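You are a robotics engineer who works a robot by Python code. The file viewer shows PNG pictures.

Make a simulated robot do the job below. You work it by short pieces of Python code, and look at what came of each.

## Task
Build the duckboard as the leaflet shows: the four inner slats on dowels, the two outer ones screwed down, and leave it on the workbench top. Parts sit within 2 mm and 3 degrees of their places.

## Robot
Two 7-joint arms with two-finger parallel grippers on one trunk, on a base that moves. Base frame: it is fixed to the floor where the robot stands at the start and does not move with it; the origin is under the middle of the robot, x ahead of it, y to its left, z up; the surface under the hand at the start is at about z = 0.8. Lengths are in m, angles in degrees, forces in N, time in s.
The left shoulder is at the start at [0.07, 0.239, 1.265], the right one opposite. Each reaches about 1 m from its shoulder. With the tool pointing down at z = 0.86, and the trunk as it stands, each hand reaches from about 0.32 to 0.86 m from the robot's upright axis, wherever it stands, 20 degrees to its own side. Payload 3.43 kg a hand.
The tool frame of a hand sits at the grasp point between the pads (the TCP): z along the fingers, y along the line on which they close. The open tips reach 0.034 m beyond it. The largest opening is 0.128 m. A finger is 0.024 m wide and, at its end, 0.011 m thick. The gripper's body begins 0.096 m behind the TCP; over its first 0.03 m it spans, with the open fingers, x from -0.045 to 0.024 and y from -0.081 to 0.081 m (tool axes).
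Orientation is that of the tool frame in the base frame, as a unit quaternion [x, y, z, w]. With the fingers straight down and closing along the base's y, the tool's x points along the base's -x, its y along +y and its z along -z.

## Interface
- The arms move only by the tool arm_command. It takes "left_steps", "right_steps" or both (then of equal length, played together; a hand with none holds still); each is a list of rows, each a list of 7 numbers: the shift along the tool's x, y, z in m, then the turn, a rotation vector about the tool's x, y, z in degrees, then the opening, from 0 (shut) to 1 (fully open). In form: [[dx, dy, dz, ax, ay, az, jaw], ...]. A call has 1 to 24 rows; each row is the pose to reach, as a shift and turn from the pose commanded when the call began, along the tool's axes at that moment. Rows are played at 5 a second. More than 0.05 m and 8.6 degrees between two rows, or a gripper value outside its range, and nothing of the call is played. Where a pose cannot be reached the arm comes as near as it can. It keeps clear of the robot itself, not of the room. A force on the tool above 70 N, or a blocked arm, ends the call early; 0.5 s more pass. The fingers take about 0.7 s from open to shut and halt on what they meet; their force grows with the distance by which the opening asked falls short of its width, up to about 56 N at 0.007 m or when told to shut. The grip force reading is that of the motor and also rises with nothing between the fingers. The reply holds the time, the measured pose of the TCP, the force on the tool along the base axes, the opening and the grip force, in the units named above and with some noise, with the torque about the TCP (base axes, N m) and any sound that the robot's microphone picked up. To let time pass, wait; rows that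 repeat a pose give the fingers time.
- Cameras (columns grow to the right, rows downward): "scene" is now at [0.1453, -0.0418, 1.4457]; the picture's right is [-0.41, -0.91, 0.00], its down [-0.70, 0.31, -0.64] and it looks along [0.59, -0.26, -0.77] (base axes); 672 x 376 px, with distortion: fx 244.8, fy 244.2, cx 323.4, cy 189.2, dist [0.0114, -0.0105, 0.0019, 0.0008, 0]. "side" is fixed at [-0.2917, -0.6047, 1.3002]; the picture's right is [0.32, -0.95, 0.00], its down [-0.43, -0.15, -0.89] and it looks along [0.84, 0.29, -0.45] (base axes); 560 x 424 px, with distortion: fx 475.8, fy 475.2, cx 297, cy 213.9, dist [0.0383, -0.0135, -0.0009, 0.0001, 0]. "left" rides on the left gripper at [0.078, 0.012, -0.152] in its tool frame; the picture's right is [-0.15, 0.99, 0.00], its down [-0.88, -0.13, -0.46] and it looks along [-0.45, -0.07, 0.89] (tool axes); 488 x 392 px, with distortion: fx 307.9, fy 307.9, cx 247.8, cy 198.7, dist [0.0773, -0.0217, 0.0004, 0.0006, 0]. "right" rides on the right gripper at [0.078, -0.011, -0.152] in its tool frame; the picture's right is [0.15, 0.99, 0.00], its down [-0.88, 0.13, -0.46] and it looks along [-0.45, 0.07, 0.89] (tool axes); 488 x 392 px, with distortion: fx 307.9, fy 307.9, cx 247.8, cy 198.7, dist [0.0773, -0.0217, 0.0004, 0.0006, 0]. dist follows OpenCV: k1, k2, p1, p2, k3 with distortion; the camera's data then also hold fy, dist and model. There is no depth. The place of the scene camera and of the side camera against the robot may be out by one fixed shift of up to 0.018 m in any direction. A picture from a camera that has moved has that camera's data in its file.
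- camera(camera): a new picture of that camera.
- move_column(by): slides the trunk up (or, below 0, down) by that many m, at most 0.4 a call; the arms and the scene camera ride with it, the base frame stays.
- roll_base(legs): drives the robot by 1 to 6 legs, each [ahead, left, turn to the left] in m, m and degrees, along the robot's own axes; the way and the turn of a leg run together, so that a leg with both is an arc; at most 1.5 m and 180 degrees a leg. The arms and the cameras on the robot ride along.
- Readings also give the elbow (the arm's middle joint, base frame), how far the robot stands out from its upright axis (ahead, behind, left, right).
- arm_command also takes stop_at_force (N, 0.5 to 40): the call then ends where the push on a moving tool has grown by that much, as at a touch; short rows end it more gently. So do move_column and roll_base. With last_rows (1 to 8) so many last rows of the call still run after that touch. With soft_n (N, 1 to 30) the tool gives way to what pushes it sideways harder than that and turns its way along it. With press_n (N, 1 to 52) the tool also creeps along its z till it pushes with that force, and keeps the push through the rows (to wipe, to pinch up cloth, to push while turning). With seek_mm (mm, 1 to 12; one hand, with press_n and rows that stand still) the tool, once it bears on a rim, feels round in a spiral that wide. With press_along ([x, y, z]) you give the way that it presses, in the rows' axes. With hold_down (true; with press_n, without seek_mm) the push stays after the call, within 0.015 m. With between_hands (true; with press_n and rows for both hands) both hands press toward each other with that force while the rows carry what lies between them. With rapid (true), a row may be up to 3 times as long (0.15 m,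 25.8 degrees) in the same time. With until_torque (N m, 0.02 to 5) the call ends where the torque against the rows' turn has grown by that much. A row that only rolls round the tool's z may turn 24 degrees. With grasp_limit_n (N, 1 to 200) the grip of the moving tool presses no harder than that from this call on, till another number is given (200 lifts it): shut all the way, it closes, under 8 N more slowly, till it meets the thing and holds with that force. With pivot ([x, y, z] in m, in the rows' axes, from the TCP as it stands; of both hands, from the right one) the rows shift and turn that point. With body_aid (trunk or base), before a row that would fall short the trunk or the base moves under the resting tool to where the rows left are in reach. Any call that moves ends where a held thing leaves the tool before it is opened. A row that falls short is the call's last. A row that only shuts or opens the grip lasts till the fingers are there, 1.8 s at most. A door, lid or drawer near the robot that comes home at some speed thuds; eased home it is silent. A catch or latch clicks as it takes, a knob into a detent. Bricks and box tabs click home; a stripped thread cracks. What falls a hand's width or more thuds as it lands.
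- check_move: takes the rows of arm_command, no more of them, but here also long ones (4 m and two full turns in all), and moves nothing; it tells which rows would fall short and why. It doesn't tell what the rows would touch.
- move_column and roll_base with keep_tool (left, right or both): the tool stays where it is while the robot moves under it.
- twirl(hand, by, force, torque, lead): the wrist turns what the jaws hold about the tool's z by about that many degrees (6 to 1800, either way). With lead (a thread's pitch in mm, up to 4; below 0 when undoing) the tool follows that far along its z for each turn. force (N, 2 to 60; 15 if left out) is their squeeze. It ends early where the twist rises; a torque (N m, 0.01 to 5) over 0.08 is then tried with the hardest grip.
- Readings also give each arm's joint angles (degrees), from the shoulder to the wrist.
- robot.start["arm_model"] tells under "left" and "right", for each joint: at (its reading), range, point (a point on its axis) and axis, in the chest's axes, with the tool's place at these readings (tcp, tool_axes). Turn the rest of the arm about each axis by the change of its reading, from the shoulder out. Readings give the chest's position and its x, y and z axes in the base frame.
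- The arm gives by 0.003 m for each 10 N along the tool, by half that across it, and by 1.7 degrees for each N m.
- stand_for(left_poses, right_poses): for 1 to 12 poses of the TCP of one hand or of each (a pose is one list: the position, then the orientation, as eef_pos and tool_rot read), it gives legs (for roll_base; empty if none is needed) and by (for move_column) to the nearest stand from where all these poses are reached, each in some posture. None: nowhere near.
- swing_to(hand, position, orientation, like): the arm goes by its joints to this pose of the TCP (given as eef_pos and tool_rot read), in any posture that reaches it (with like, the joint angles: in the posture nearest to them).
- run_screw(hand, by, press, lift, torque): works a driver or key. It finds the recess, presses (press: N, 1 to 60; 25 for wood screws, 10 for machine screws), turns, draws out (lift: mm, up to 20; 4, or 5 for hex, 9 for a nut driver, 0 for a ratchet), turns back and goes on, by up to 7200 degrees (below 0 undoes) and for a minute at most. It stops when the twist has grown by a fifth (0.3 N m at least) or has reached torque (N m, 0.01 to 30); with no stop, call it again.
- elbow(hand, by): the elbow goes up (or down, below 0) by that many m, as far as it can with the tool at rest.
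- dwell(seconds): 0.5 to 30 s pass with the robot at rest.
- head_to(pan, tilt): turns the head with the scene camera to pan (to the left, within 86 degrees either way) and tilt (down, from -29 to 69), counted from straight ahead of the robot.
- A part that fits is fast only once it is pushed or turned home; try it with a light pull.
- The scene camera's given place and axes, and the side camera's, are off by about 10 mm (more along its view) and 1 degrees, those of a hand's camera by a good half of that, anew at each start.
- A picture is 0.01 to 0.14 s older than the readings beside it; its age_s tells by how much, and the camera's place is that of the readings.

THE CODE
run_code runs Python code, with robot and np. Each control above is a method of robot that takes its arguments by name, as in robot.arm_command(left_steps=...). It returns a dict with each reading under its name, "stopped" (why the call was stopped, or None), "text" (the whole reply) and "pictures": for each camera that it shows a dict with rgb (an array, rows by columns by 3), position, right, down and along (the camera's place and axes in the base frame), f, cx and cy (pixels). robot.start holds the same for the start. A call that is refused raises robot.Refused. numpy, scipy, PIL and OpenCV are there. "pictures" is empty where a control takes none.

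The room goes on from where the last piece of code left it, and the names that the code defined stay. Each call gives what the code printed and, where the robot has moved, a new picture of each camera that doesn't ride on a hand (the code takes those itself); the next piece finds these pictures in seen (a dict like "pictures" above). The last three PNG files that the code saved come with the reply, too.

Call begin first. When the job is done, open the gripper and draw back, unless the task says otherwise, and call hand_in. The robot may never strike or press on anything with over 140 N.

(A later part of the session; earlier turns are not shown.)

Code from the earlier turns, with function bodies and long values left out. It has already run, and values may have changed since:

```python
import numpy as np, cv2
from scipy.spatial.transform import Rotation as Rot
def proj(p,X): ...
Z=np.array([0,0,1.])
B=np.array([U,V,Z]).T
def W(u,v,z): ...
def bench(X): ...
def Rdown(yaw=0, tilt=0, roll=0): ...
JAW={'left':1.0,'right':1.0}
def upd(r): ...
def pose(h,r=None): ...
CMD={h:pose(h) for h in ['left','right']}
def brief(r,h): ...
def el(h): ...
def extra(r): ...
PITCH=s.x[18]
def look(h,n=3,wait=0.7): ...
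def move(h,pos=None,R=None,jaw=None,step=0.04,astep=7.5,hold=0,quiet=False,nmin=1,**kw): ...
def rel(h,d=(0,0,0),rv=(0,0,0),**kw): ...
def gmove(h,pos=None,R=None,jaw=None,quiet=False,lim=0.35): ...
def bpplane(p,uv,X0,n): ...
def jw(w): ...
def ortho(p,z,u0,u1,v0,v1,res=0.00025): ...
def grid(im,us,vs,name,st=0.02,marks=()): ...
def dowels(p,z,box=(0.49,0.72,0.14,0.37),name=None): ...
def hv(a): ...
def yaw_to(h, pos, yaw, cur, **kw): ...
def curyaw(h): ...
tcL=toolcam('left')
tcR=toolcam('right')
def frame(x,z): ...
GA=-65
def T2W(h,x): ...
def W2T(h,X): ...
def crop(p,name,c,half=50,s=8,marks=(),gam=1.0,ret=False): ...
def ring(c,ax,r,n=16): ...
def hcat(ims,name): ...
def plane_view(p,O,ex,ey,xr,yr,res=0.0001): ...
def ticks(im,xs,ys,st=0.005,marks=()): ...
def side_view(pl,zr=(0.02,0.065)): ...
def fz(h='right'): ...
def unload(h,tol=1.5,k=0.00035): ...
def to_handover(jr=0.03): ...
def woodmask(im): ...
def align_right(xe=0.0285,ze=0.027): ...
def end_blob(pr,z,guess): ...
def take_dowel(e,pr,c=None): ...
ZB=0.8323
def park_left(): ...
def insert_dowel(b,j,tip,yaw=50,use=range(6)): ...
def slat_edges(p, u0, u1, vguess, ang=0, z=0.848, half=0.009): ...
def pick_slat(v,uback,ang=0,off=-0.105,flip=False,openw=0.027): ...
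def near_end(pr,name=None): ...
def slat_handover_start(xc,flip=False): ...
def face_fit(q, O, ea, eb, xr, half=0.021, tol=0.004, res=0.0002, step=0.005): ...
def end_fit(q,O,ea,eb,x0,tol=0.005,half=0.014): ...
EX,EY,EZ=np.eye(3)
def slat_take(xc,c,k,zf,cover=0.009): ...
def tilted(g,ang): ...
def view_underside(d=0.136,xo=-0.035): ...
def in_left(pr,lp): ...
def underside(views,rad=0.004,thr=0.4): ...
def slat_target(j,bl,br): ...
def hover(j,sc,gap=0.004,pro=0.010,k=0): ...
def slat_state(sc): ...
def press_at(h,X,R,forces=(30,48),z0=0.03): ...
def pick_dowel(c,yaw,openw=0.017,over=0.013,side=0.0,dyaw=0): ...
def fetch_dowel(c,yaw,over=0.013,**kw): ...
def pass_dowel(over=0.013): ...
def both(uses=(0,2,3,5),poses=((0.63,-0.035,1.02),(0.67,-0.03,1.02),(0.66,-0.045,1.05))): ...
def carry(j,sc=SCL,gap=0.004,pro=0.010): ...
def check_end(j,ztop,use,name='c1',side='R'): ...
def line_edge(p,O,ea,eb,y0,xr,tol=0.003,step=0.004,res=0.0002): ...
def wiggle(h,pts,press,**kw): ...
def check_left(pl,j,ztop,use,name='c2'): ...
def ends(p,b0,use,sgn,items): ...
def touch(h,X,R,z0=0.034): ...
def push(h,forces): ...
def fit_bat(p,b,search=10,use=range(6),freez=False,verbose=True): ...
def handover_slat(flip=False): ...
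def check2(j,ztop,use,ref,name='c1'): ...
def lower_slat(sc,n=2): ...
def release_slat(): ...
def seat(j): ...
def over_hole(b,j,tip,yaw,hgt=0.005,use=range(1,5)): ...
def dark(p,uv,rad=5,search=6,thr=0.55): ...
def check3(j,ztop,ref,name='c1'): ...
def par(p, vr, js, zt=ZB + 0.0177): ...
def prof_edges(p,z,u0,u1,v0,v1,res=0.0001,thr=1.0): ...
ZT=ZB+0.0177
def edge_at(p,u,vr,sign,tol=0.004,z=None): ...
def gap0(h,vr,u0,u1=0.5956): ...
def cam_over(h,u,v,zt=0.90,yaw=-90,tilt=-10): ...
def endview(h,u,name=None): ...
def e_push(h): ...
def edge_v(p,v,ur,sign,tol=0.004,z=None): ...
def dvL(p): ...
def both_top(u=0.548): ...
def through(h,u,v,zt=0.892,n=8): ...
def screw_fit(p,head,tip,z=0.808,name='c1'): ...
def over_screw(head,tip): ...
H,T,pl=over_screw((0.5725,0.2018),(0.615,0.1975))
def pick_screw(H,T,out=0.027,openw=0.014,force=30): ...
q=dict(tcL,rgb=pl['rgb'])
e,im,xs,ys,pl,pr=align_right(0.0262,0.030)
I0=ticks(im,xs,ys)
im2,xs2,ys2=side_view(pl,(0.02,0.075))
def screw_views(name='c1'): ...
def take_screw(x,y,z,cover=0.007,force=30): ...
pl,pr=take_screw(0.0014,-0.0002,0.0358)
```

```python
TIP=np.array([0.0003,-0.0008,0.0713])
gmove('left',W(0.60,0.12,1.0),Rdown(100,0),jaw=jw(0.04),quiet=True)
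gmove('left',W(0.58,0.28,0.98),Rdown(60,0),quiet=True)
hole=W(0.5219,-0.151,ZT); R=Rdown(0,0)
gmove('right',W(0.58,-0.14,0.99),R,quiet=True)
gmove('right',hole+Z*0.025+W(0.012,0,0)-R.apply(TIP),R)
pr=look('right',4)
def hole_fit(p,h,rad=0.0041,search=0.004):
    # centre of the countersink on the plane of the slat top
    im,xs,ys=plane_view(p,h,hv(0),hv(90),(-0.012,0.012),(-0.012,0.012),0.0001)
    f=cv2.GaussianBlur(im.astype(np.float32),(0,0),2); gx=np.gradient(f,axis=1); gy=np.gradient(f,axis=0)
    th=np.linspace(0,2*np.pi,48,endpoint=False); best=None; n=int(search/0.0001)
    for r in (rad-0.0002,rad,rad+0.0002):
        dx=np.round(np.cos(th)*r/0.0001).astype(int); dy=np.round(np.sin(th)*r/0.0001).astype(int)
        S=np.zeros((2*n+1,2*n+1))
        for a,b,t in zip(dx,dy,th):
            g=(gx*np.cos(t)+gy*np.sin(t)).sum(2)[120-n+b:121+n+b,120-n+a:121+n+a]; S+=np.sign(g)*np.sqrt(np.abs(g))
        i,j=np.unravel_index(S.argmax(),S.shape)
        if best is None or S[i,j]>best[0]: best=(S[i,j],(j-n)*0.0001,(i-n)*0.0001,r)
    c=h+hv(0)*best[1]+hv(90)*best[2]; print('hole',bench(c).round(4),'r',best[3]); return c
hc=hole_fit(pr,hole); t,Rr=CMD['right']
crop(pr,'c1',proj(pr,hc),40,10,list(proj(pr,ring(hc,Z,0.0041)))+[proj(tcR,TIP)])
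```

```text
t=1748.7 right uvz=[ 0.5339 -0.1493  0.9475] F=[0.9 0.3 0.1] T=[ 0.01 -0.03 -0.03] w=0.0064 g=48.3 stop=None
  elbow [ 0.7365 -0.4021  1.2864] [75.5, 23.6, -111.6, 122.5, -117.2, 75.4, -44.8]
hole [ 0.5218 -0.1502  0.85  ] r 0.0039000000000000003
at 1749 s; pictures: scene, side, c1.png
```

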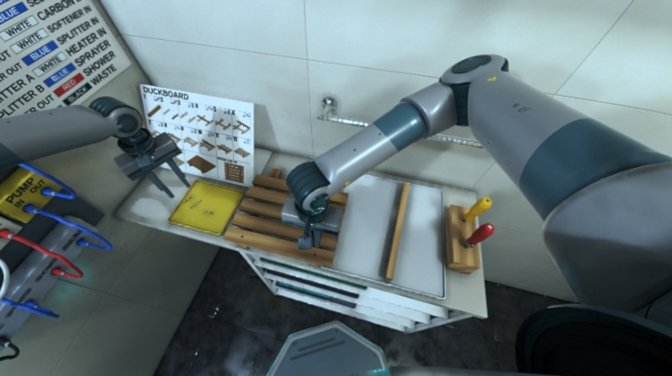

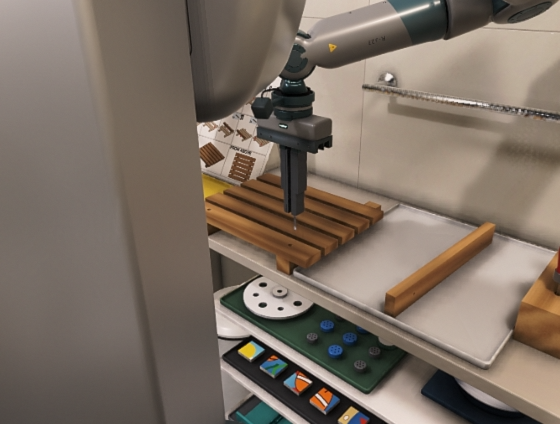

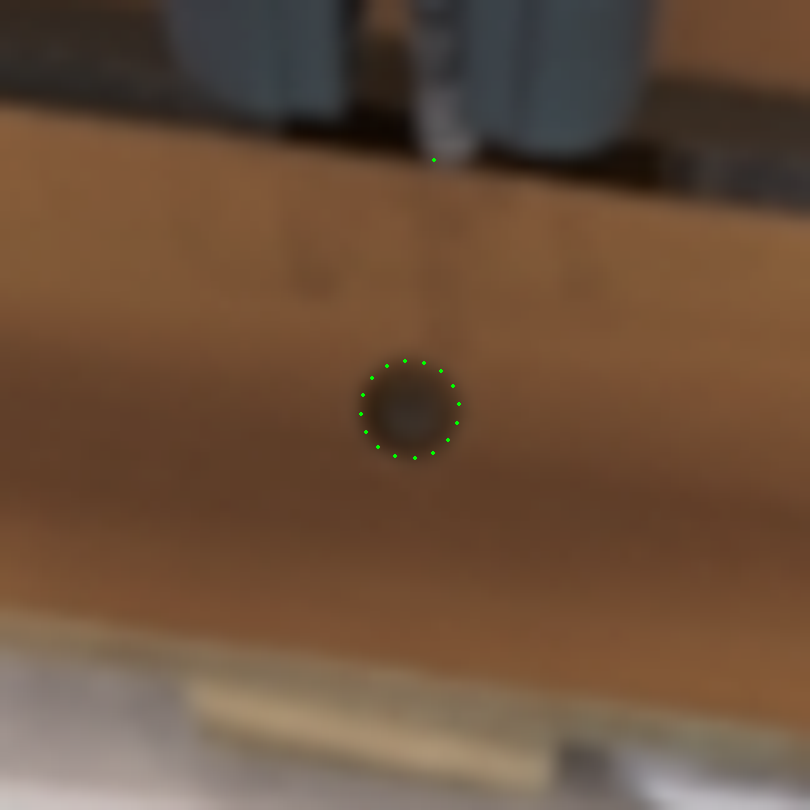

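```python
TIP=np.array([0.0003,-0.0019,0.0713]); R=Rdown(0,0)*Rot.from_rotvec([-2.5,0,0],degrees=True)
move('right',hc+Z*0.003-R.apply(TIP),R,step=0.008,quiet=True)
def left_watch(X,dist=0.07,yaw=-90,tilt=35):
    # left camera looks at X from the left, low angle
    Rl=Rdown(yaw,tilt); t=X-Rl.apply([0.0,0,0.034+dist])+Z*0.012
    print(bench(t),bench(t+Rl.apply(tcL['position']))); return t,Rl
t,Rl=left_watch(hc); print(bench(Rl.apply(EZ)),bench(Rl.apply(tcL['along'])))
```

```text
[ 0.5218 -0.0905  0.9472] [0.5369 0.0501 1.0162]
[-0.     -0.5736 -0.8192] [-0.0696 -0.8866 -0.4572]
at 1751 s; pictures: scene, side
```

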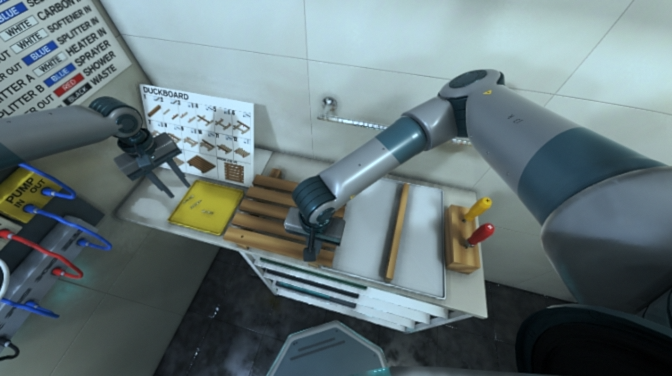

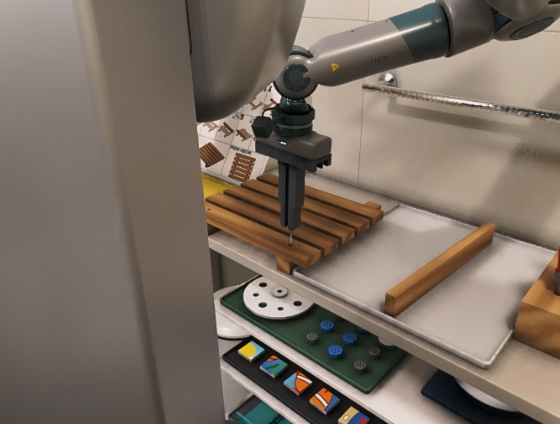

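```python
def tipview(name='c1',X=None):
    pr=look('right',4); t,Rr=CMD['right']; tp=t+Rr.apply(TIP); print('tip',bench(tp).round(4),'above slat %.4f'%(tp[2]-ZT))
    X=hc if X is None else X
    im,us,vs=ortho(pr,ZT,bench(X)[0]-0.015,bench(X)[0]+0.025,bench(X)[1]-0.02,bench(X)[1]+0.02,0.00006); im=(255*(im/255.)**0.6).astype(np.uint8)
    tq=bpplane(pr,proj(pr,tp),Z*ZT,Z) if False else pr['position']+(tp-pr['position'])*(ZT-pr['position'][2])/(tp[2]-pr['position'][2])
    I=grid(im,us,vs,name,0.005,[bench(X),bench(tq)]); return pr,I
pr,I=tipview()
```

```text
tip [ 0.5219 -0.1516  0.8531] above slat 0.0031
at 1752 s; pictures: scene, side, c1.png
```

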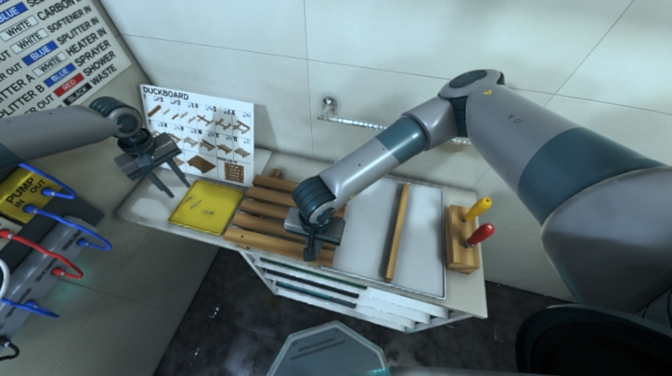

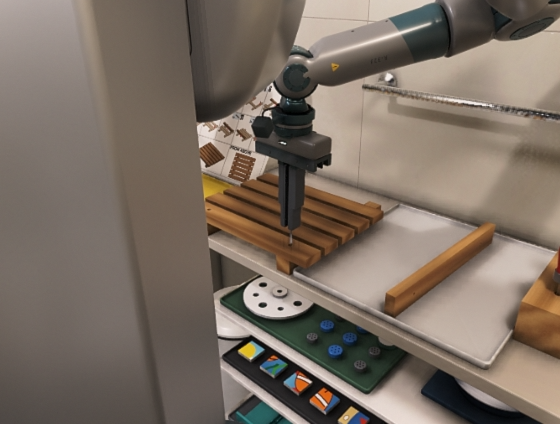

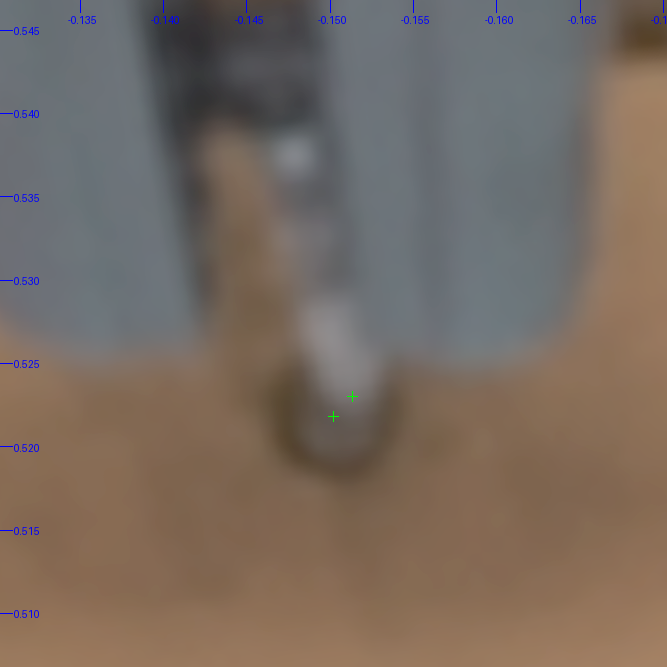

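```python
def tipstate():
    t,Rr=pose('right'); tp=t+Rr.apply(TIP); F=B.T@fz('right')[0]; print('tip',bench(tp).round(4),'above batten %.4f'%(tp[2]-ZB),'F',F.round(1),fz('right')[1]); return tp[2]-ZB
rel('right',(0,0.001,0),quiet=True,hold=1)
r=rel('right',(0,0,-0.012),step=0.001,stop_at_force=2.5,quiet=True); print(r['stopped']); tipstate()
if not r['stopped']:
    r=rel('right',(0,0,-0.016),step=0.0007,stop_at_force=2.5,quiet=True); print(r['stopped'],extra(r)); tipstate()
pr,I=tipview()
```

```text
stopped in row 11 (right hand): the force on the tool changed by as much as was asked; the commanded pose now lies on the row's line, as far along as the tool got
tip [ 0.5217 -0.1514  0.8448] above batten 0.0125 F [-0.2  0.3 -0.7] [-0.01  0.03  0.01]
tip [ 0.5214 -0.1512  0.8453] above slat -0.0047
at 1756 s; pictures: scene, side, c1.png
```

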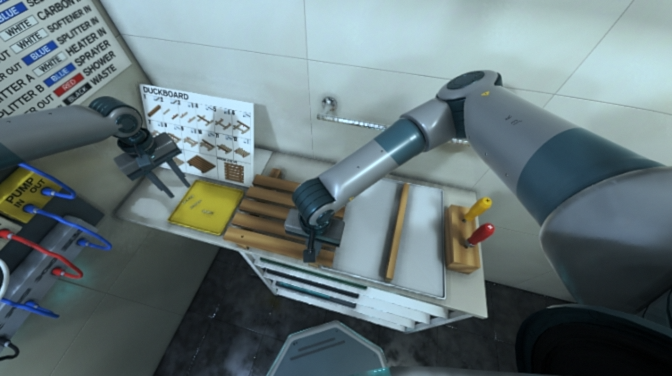

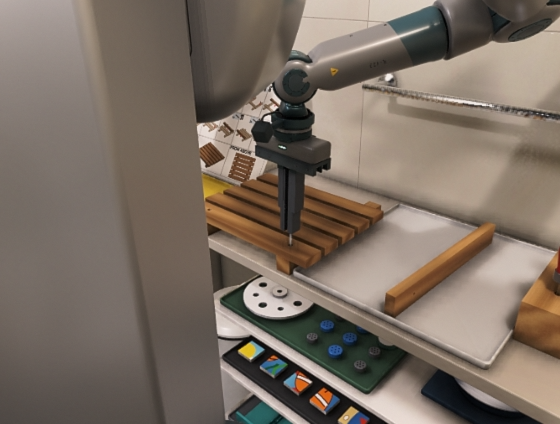

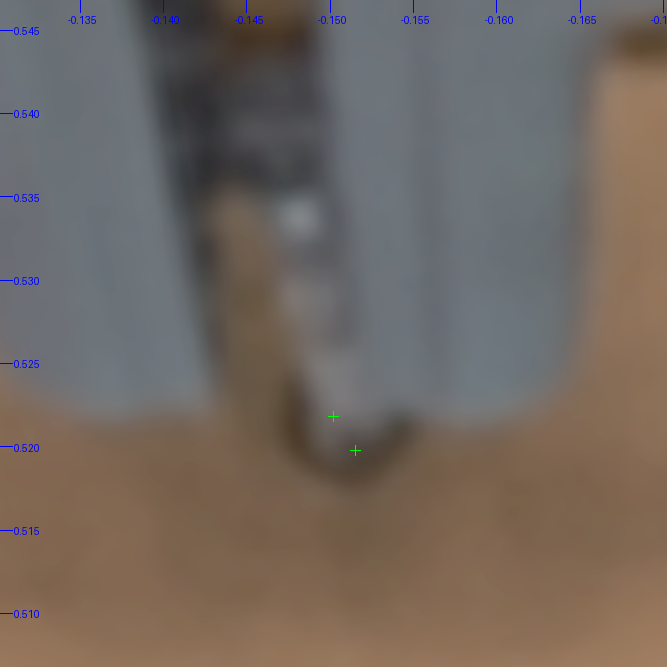

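```python
for i in range(4):
    r=rel('right',(0,0,-0.005),step=0.0006,stop_at_force=3.5,quiet=True); print(bool(r['stopped']),extra(r)); h_=tipstate()
    if r['stopped'] and fz('right')[0][2]>1.5: break
pr,I=tipview()
```

```text
False right joints allow a turn about the tool's z of: [260.0, -150.0] | stops so far: 1
tip [ 0.5202 -0.1502  0.8394] above batten 0.0071 F [-0.8  0.6  0.4] [ 0.01 -0.04  0.  ]
False right joints allow a turn about the tool's z of: [260.0, -150.0] | stops so far: 1
tip [ 0.522  -0.1511  0.8351] above batten 0.0028 F [ 0.4 -0.2 -0.4] [-0.02 -0.05 -0.02]
True right joints allow a turn about the tool's z of: [260.0, -150.0] | stops so far: 1 | stopped in row 8 (right hand): the force on the tool changed by as much as was asked; the commanded pose now lies on the row's line, as far along as the tool got
tip [ 0.5212 -0.1521  0.8328] above batten 0.0005 F [ 0.2  0.4 -0.4] [ 0.03 -0.01  0.01]
True right joints allow a turn about the tool's z of: [260.0, -150.0] | stops so far: 1 | stopped in row 4 (right hand): the force on the tool changed by as much as was asked; the commanded pose now lies on the row's line, as far along as the tool got
tip [ 0.5211 -0.1521  0.8328] above batten 0.0005 F [0.6 0.  0.1] [ 0.06 -0.01 -0.01]
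tip [ 0.5208 -0.1514  0.8336] above slat -0.0164
at 1764 s; pictures: scene, side, c1.png
```

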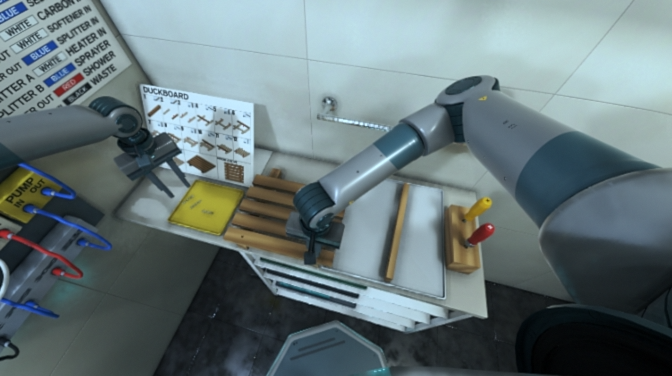

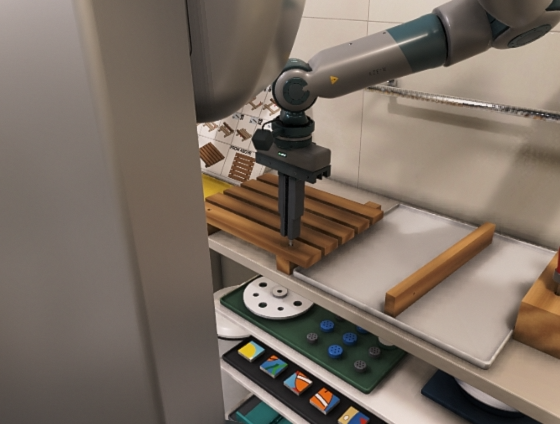

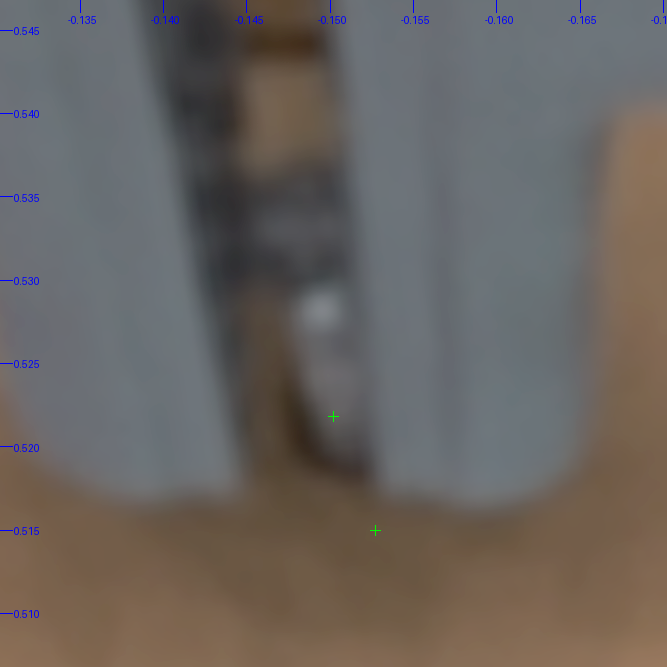

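```python
def rightend(p,name='c1',j=0):
    u0=0.5215 if j==0 else 0.7895; sg=1 if j==0 else -1; u1=u0+sg*PITCH
    print('u edges',prof_edges(p,ZT,min(u0,u1)-0.027,max(u0,u1)+0.027,-0.200,-0.185,thr=3))
    a,_=edge_v(p,-0.206,(u0-0.012,u0+0.012),-1 if False else -1); b,_=edge_v(p,-0.2055,(u1-0.012,u1+0.012),-1); print('ends %.4f %.4f diff %.4f'%(a,b,a-b))
    im,us,vs=ortho(p,ZT,min(u0,u1)-0.035,max(u0,u1)+0.035,-0.22,-0.09,0.0002); grid(im,us,vs,name,0.01)
rightend(pr)
```

```text
u edges [(0.495, -3.5), (0.4961, 6.7), (0.543, -3.4), (0.5457, -5.8), (0.5538, 4.9), (0.5948, -3.6)]
ends -0.2063 -0.2052 diff -0.0011
at 1764 s; pictures: c1.png
```

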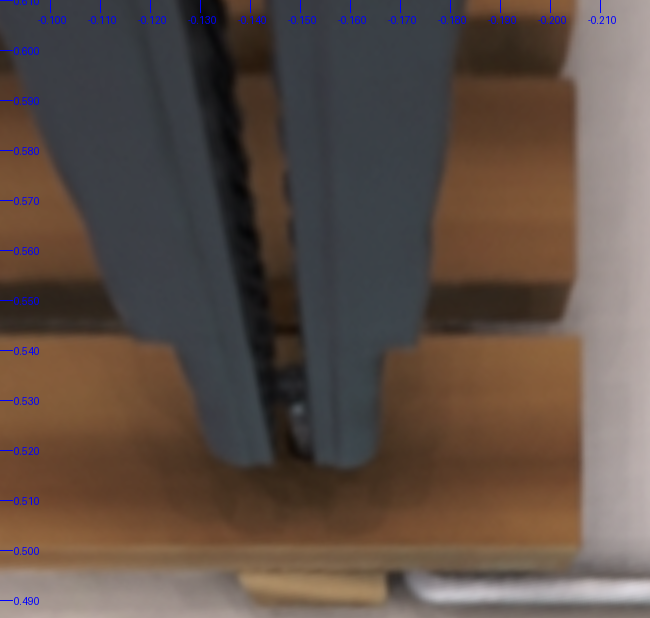

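```python
rel('right',(0,0.0006,0),quiet=True,hold=1); tipstate()
r=move('right',hold=6,press_n=5,quiet=True); print(extra(r)); tipstate()
r=move('right',hold=6,press_n=10,quiet=True); print(extra(r)); tipstate()
```

```text
tip [ 0.5209 -0.1521  0.833 ] above batten 0.0007 F [ 0.6  0.7 -1.5] [0.01 0.01 0.  ]
right joints allow a turn about the tool's z of: [260.0, -150.0] | stops so far: 1
tip [ 0.5209 -0.1507  0.83  ] above batten -0.0023 F [0.6 0.  6.6] [-0.03 -0.04  0.  ]
right joints allow a turn about the tool's z of: [260.0, -150.0] | stops so far: 1
tip [ 0.521  -0.1506  0.8299] above batten -0.0024 F [0.  0.2 9. ] [-0.04 -0.03  0.02]
at 1768 s; pictures: scene, side
```

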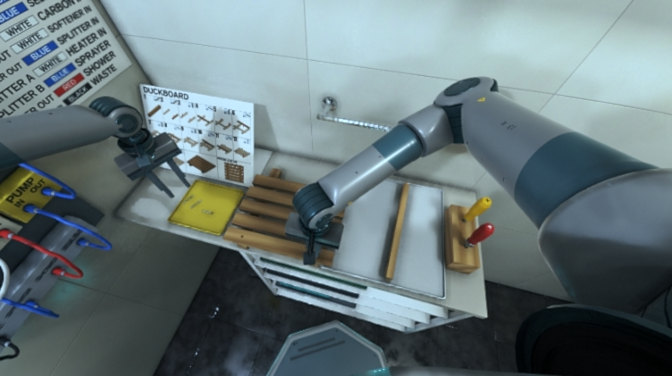

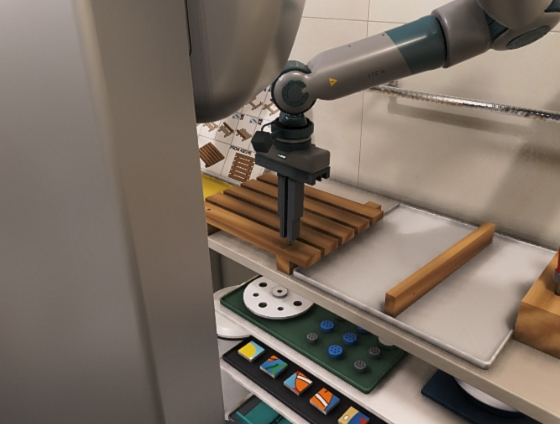

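```python
def spin(h,deg,piv,press=10,step=8.0):
    t,R=CMD[h]; n=int(np.ceil(abs(deg)/step)); rows=[]
    for i in range(1,n+1):
        Q=Rot.from_rotvec(-Z*deg*i/n,degrees=True); t1=piv+Q.apply(t-piv); R1=Q*R
        rows.append(list(map(float,np.r_[R.inv().apply(t1-t),(R.inv()*R1).as_rotvec(degrees=True),JAW[h]])))
    rows+= [rows[-1]]*2
    r=upd(robot.arm_command(**{h+'_steps':rows},press_n=press)); print(r['stopped'],extra(r)); CMD[h]=pose(h); return r
t,Rr=CMD['right']; piv=t+Rr.apply([0.0003,-0.0005,0.035]); print(bench(t),bench(pose('right')[0]))
r=spin('right',110,piv); tipstate(); el('right')
```

```text
[ 0.5211 -0.1517  0.9012] [ 0.5211 -0.1517  0.9012]
None right joints allow a turn about the tool's z of: [140.0, -260.0] | stops so far: 1
tip [ 0.5206 -0.1499  0.8295] above batten -0.0028 F [ 0.1  0.1 10.8] [-0.03 -0.07  0.06]
  elbow [ 0.6689 -0.4468  1.1402] [50.1, 24.8, -89.2, 119.0, -131.0, 95.0, 52.3]
at 1771 s; pictures: scene, side
```

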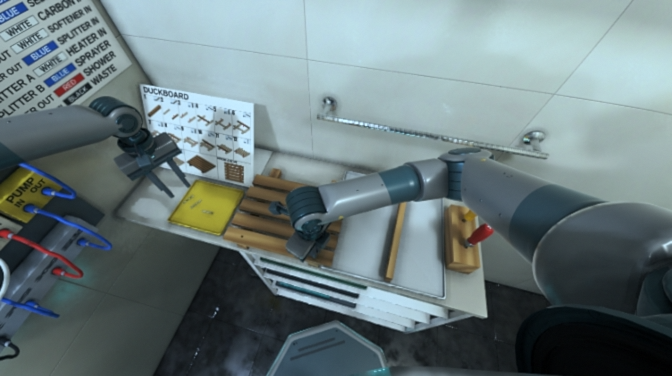

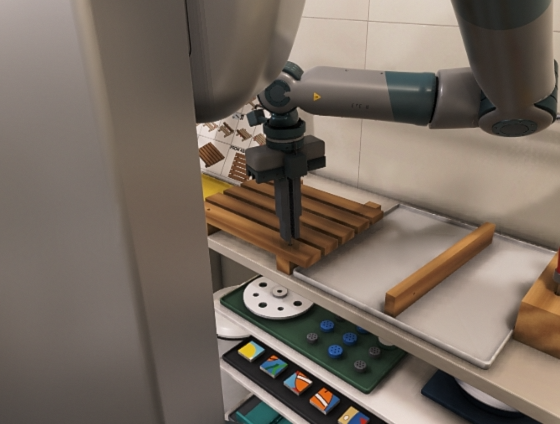

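```python
for i in range(6):
    r=rel('right',(0,0,0.001),quiet=True,hold=2); tipstate()
    if fz('right')[0][2]<-1.5: break
```

```text
tip [ 0.5205 -0.1499  0.8295] above batten -0.0028 F [-0.2  1.   7.1] [0.03 0.02 0.07]
tip [ 0.5206 -0.1499  0.8295] above batten -0.0028 F [0.7 0.6 4.7] [-0.02 -0.01  0.09]
tip [ 0.5206 -0.1501  0.8295] above batten -0.0028 F [0.2 0.7 2.9] [ 0.02 -0.04  0.07]
tip [ 0.5206 -0.15    0.8295] above batten -0.0028 F [0.6 0.8 0. ] [ 0.04 -0.04  0.04]
tip [ 0.5206 -0.1502  0.8299] above batten -0.0024 F [0.2 0.7 0.1] [ 0.07 -0.01  0.07]
  SHORT 0.0063 0.3 [50.1, 24.9, -89.1, 119.4, -131.0, 95.2, 52.5] right joints allow a turn about the tool's z of: [140.0, -260.0] | stops so far: 1
tip [ 0.522  -0.1499  0.8294] above batten -0.0029 F [ 0.3  0.3 -1.6] [-0.01 -0.04  0.06]
at 1776 s; pictures: scene, side
```

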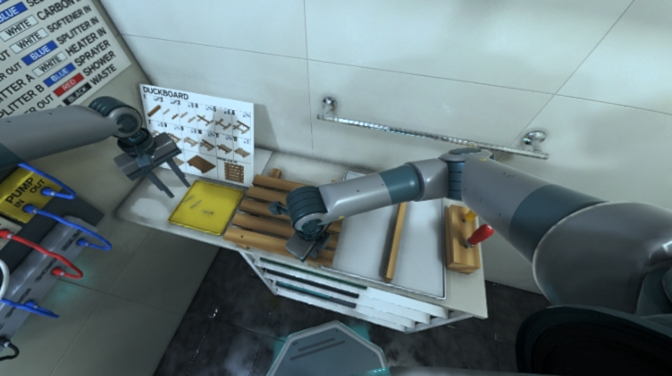

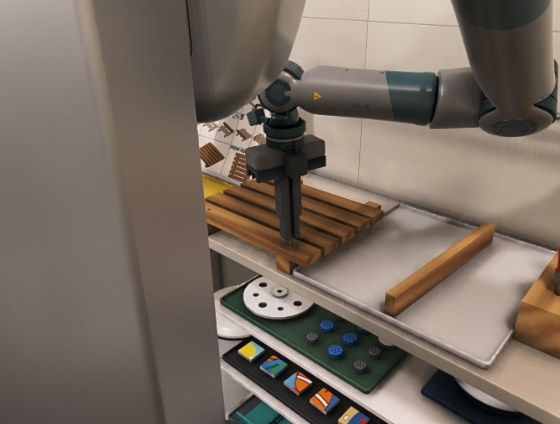

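```python
rel('right',(0,0,-0.001),quiet=True,hold=1)
move('right',jaw=jw(0.02),hold=3,quiet=True); print(fz('right'))
look('right',n=1); rel('right',(0,0,0.03),step=0.008,quiet=True)
pr=look('right'); crop(pr,'c2',proj(pr,hc+Z*0.01),50,8)
rel('right',(0.02,0,0.04),quiet=True)
yaw_to('right',W(0.60,-0.25,0.99),0,curyaw('right'))
H,T,pl=over_screw((0.5875,0.232),(0.5865,0.2755))
```

```text
(array([-0. , -0.2, -0.2]), array([-0.04,  0.01, -0.03]))
t=1786.4 right uvz=[ 0.6005 -0.2514  0.99  ] F=[-0.5  0.9 -0.7] T=[ 0.03  0.02 -0.05] w=0.0203 g=0.0 stop=None
  elbow [ 0.7347 -0.5581  1.2876] [71.9, 44.7, -100.0, 131.2, -115.1, 81.6, -60.7]
t=1788.8 left uvz=[0.6094 0.2508 0.9488] F=[ 0.8  0.4 -1. ] T=[ 0.01  0.   -0.01] w=0.0445 g=0.1 stop=None
  elbow [0.3013 0.3093 1.3222] [79.6, 33.6, -105.8, 78.7, 85.2, -67.1, 108.8]
head [0.5862 0.2335] tip [0.5864 0.2743] len 0.0408 ang 89.8
at 1791 s; pictures: scene, side, c2.png, c1.png
```

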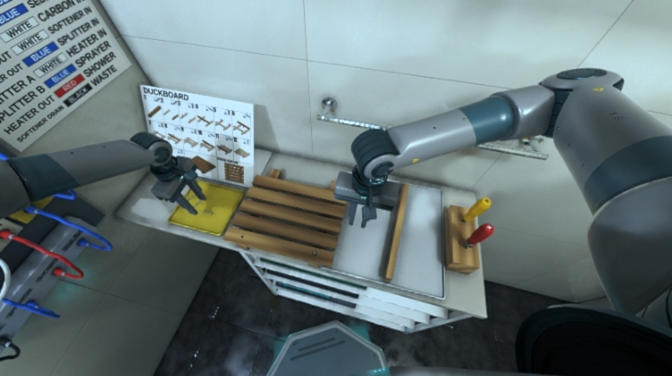

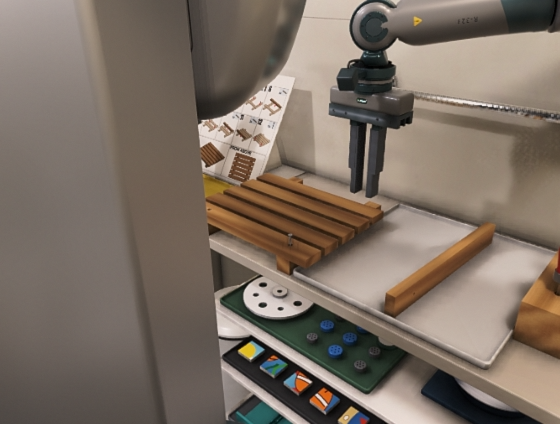

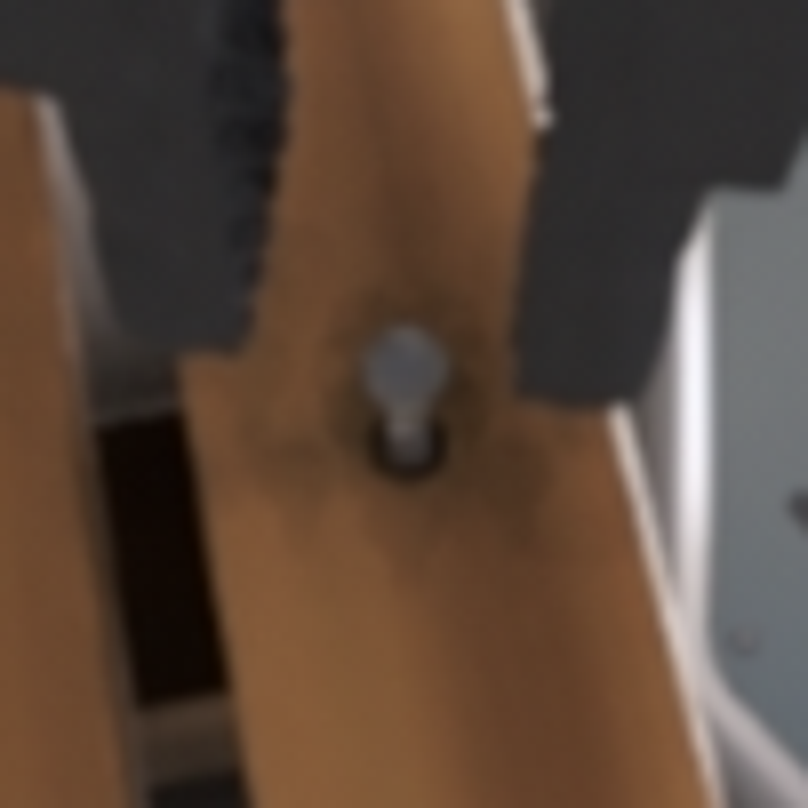

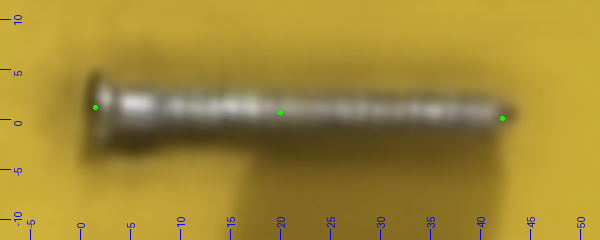

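```python
def head_in_left():
    pl=look('left',4); q=dict(tcL,rgb=pl['rgb']); im,xs,ys=plane_view(q,EZ*0.030,EY,EX,(-0.012,0.012),(0.0,0.04)); return ticks(im,xs,ys)
def align_screw(xe=0.0262,ze=0.030):
    look('left',n=1); look('right',n=1,wait=0)
    E=T2W('left',[xe,0.0007,ze]); a=np.array([1,0,-0.048]); ax=CMD['left'][1].apply(a/np.linalg.norm(a)); yl=CMD['left'][1].apply([0,1,0])
    Rr=frame(-yl*np.sign(yl@hv(GA+90)),-ax)
    move('right',E+ax*(0.034+0.004),Rr,jaw=jw(0.026),step=0.02,quiet=True)
    pl=look('left'); pr=look('right',wait=0); e=W2T('right',T2W('left',[xe,0.0007,ze])); print('predicted end',e)
    q=dict(tcR,rgb=pr['rgb'])
    im,xs,ys=plane_view(q,np.array([0,0,0.036]),np.array([0,-1.,0]),np.array([1.,0,0]),(-0.016,0.016),(-0.014,0.018)); im2,xs2,ys2=side_view(pl,(0.02,0.075))
    return [ticks(im,xs,ys),ticks(im2,xs2,ys2)]
ok=pick_screw(H,T+(T-H)*0.02); print(ok)
if ok:
    I0=head_in_left(); to_handover(); hcat([I0]+align_screw(),'c1')
```

```text
touch at 0.8395 (array([0.2, 0.5, 1. ]), array([-0.01, -0.  , -0.02]))
t=1796.8 left uvz=[0.5877 0.2591 0.8395] F=[0.1 0.1 1.1] T=[-0.01  0.03 -0.01] w=0.0027 g=29.9 stop=None
t=1798.2 left uvz=[0.5867 0.2611 0.8801] F=[ 0.   0.6 -0.4] T=[ 0.02 -0.03 -0.01] w=0.0027 g=29.8 stop=None
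True
t=1803.8 left uvz=[0.5999 0.1494 0.9605] F=[ 0.4  0.1 -0.2] T=[ 0.04 -0.02 -0.02] w=0.0027 g=29.0 stop=None
  elbow [0.3163 0.2979 1.3181] [78.4, 30.9, -104.0, 91.8, 78.8, -70.7, 149.0]
t=1807.2 left uvz=[ 0.608  -0.0545  0.9698] F=[-1.1 -0.6  0.1] T=[-0.05  0.01  0.01] w=0.0026 g=29.6 stop=None
  elbow [0.2527 0.2903 1.2001] [57.6, 34.7, -88.0, 100.4, 95.1, -37.1, 133.4]
predicted end [-0.0006 -0.0002  0.0382]
at 1810 s; pictures: scene, side, c1.png
```

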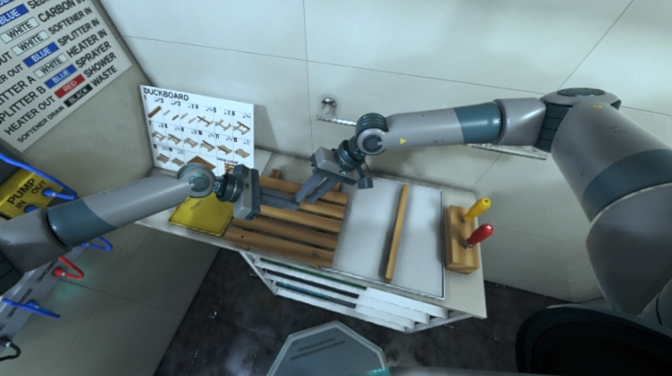

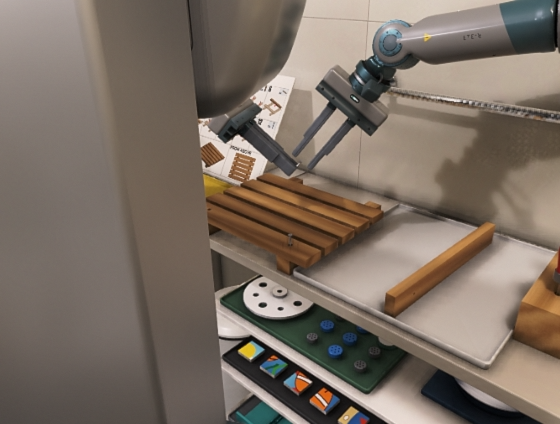

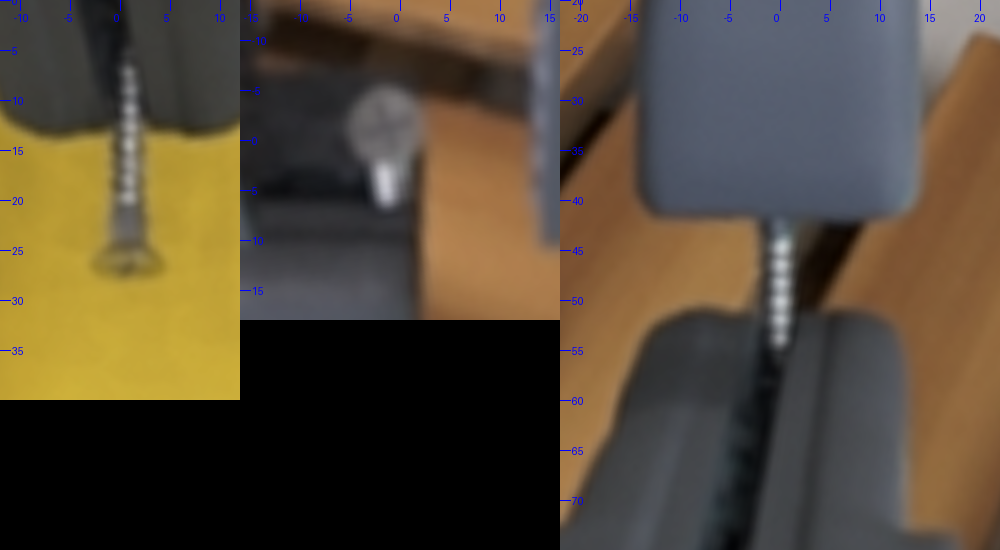

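```python
pl,pr=take_screw(-0.0013,0.0015,0.036)
```

```text
t=1813.1 right uvz=[ 0.6314 -0.1045  0.9939] F=[-0.6  0.6 -0.7] T=[ 0.03  0.03 -0.02] w=0.0063 g=45.3 stop=None
t=1813.1 left uvz=[ 0.6081 -0.0543  0.9698] F=[0.4 1.3 0.4] T=[-0.01 -0.02  0.  ] w=0.0026 g=29.8 stop=None
0.0063
left cam in right tool [ 0.0159  0.2006 -0.0187]
at 1816 s; pictures: scene, side, c1.png
```

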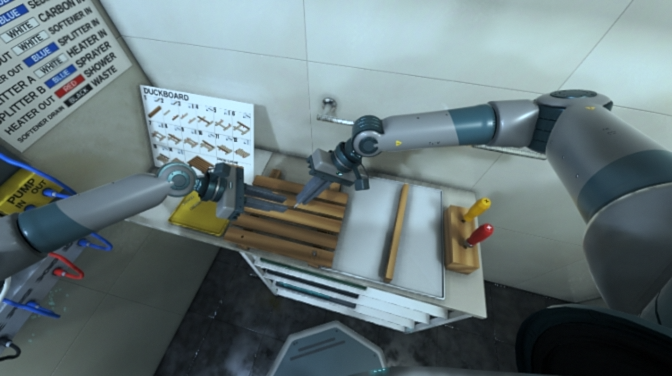

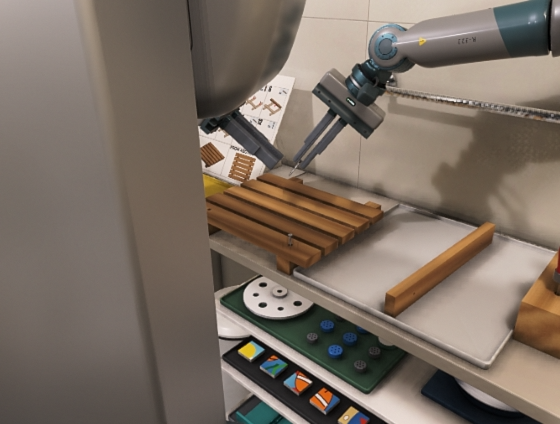

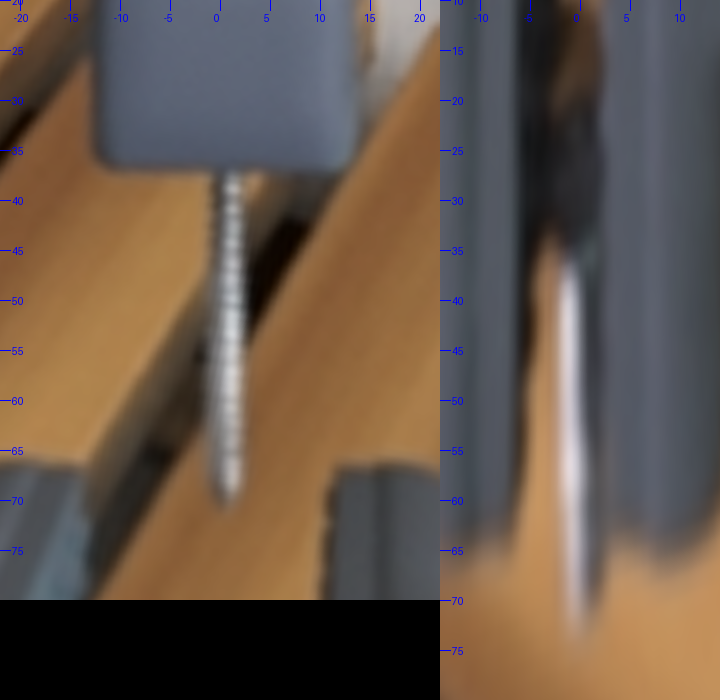

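```python
TIP=np.array([0.0003,-0.0007,0.0710])
def park_L():
    gmove('left',W(0.60,0.14,1.0),Rdown(100,0),jaw=jw(0.04),quiet=True)
    gmove('left',W(0.58,0.31,0.98),Rdown(60,0),quiet=True)
def over_csk(hole,yaw,tiltx=-0.9):
    global hc
    R=Rdown(yaw,0)*Rot.from_rotvec([tiltx,0,0],degrees=True); hb=bench(hole)
    assert gmove('right',W(0.60,-0.10,0.99),Rdown(yaw/2,0),quiet=True)
    assert gmove('right',hole+Z*0.05+hv(yaw)*0.012-R.apply(TIP),R,quiet=True)
    gmove('right',hole+Z*0.025+hv(yaw)*0.012-R.apply(TIP),R)
    pr=look('right',4); hc=hole_fit(pr,hole)
    I0=crop(pr,None,proj(pr,hc),40,8,list(proj(pr,ring(hc,Z,0.0041)))+[proj(tcR,TIP)],ret=True)[0]
    move('right',hc+Z*0.003-R.apply(TIP),R,step=0.008,quiet=True)
    pr,I=tipview(None); hcat([I0,I],'c1'); return pr
park_L(); pr=over_csk(W(0.521,0.0797,ZT),20)
```

```text
t=1826.9 right uvz=[0.5336 0.0826 0.946 ] F=[0.7 0.2 0.6] T=[ 0.03  0.01 -0.01] w=0.0061 g=45.6 stop=None
  elbow [ 0.6555 -0.2277  1.2618] [71.5, -1.8, -100.1, 82.4, -108.0, 77.7, -82.2]
hole [0.5218 0.0794 0.85  ] r 0.0039000000000000003
tip [0.5206 0.0797 0.8545] above slat 0.0045
at 1830 s; pictures: scene, side, c1.png
```

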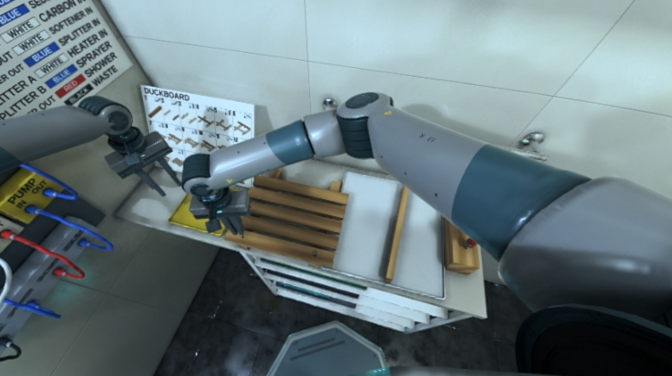

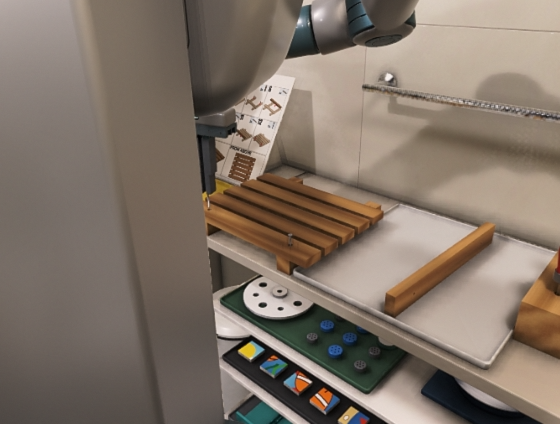

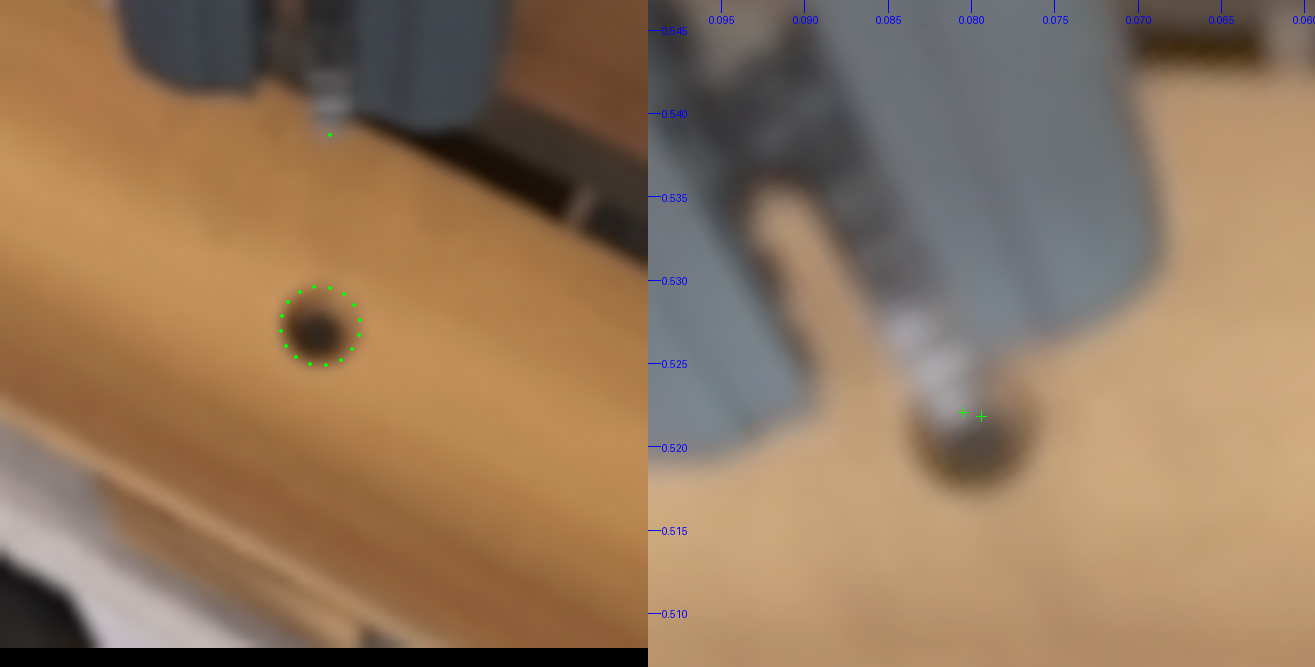

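```python
def insert_screw(shift=(0,0)):
    h_=tipstate()
    for i in range(8):
        dz=min(0.007,h_+0.003)
        r=rel('right',(0,0,-dz),step=0.0007,stop_at_force=3.5,quiet=True); h_=tipstate()
        if i==1: rel('right',(shift[0],shift[1],0),quiet=True)
        if (r['stopped'] and h_<0.003) or h_<-0.0015: break
    if h_<0.003:
        r=move('right',hold=7,press_n=5,quiet=True); h_=tipstate()
    return h_
h_=insert_screw()
```

```text
tip [0.5208 0.08   0.8545] above batten 0.0222 F [-0.1 -0.1  0. ] [0.   0.04 0.  ]
tip [0.5207 0.0801 0.8456] above batten 0.0133 F [ 0.5  0.6 -0.3] [-0.01 -0.02  0.03]
tip [0.5198 0.0787 0.8408] above batten 0.0085 F [-0.2  0.4  0.4] [-0.03 -0.01 -0.01]
tip [0.5211 0.0797 0.8331] above batten 0.0008 F [-0.1  0.6 -0.5] [ 0.01 -0.02  0.02]
tip [0.5204 0.0805 0.83  ] above batten -0.0023 F [-0.1 -0.4  1.7] [-0.05  0.02  0.02]
tip [0.5206 0.0805 0.8298] above batten -0.0025 F [0.7 0.1 5.2] [-0.06  0.04  0.  ]
at 1841 s; pictures: scene, side
```

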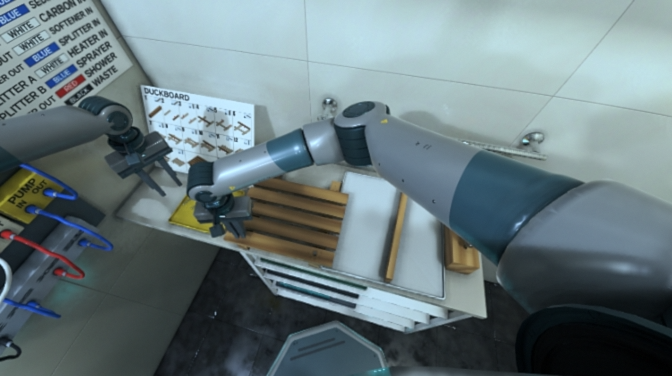

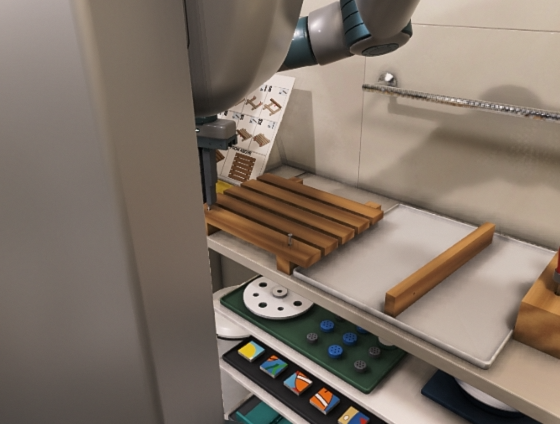

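```python
def start_screw(deg=110):
    r=move('right',hold=4,press_n=10,quiet=True); tipstate()
    t,Rr=CMD['right']; piv=t+Rr.apply([0.0003,-0.0003,0.035])
    r=spin('right',deg,piv); h0=tipstate(); el('right')
    for i in range(7):
        r=rel('right',(0,0,0.001),quiet=True,hold=2); h1=tipstate()
        if fz('right')[0][2]<-1.4 or h1-h0>0.002: break
    held=h1-h0<0.0012; print('holds' if held else 'LOOSE')
    CMD['right']=pose('right'); move('right',hold=1,quiet=True)
    return held
def let_go():
    move('right',jaw=jw(0.02),hold=3,quiet=True); print(fz('right'))
    look('right',n=1); rel('right',(0,0,0.03),step=0.008,quiet=True)
    pr=look('right'); crop(pr,'c2',proj(pr,hc+Z*0.01),50,8)
    rel('right',(0.0,0,0.04),quiet=True)
if start_screw(): let_go()
```

```text
tip [0.5205 0.081  0.8296] above batten -0.0027 F [-0.5  0.1  8.4] [-0.04  0.01  0.01]
None right joints allow a turn about the tool's z of: [170.0, -200.0] | stops so far: 1
tip [0.5212 0.0795 0.8277] above batten -0.0046 F [-0.6 -0.6 10.1] [0.01 0.01 0.08]
  elbow [ 0.6153 -0.2451  1.1812] [58.4, -2.6, -89.4, 78.5, -122.1, 86.0, 21.8]
tip [0.521  0.0795 0.8277] above batten -0.0046 F [ 0.1 -0.6  7.3] [ 0.02 -0.02  0.08]
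tip [0.521  0.0793 0.8277] above batten -0.0046 F [ 0.5 -0.1  5.5] [ 0.02 -0.05  0.08]
tip [0.521  0.0793 0.8277] above batten -0.0046 F [0.  0.8 4.5] [0.02 0.02 0.08]
tip [0.521  0.0791 0.8277] above batten -0.0046 F [-0.4  1.5  2. ] [ 0.04 -0.04  0.06]
tip [0.5211 0.0793 0.8291] above batten -0.0032 F [-0.5  1.7 -0.7] [ 0.08 -0.01  0.06]
tip [0.5213 0.0792 0.8291] above batten -0.0032 F [0.4 1.4 0.1] [-0.01 -0.01  0.04]
tip [0.5209 0.0792 0.8294] above batten -0.0029 F [ 0.7 -0.1 -2. ] [-0.02 -0.03  0.06]
LOOSE
at 1853 s; pictures: scene, side
```

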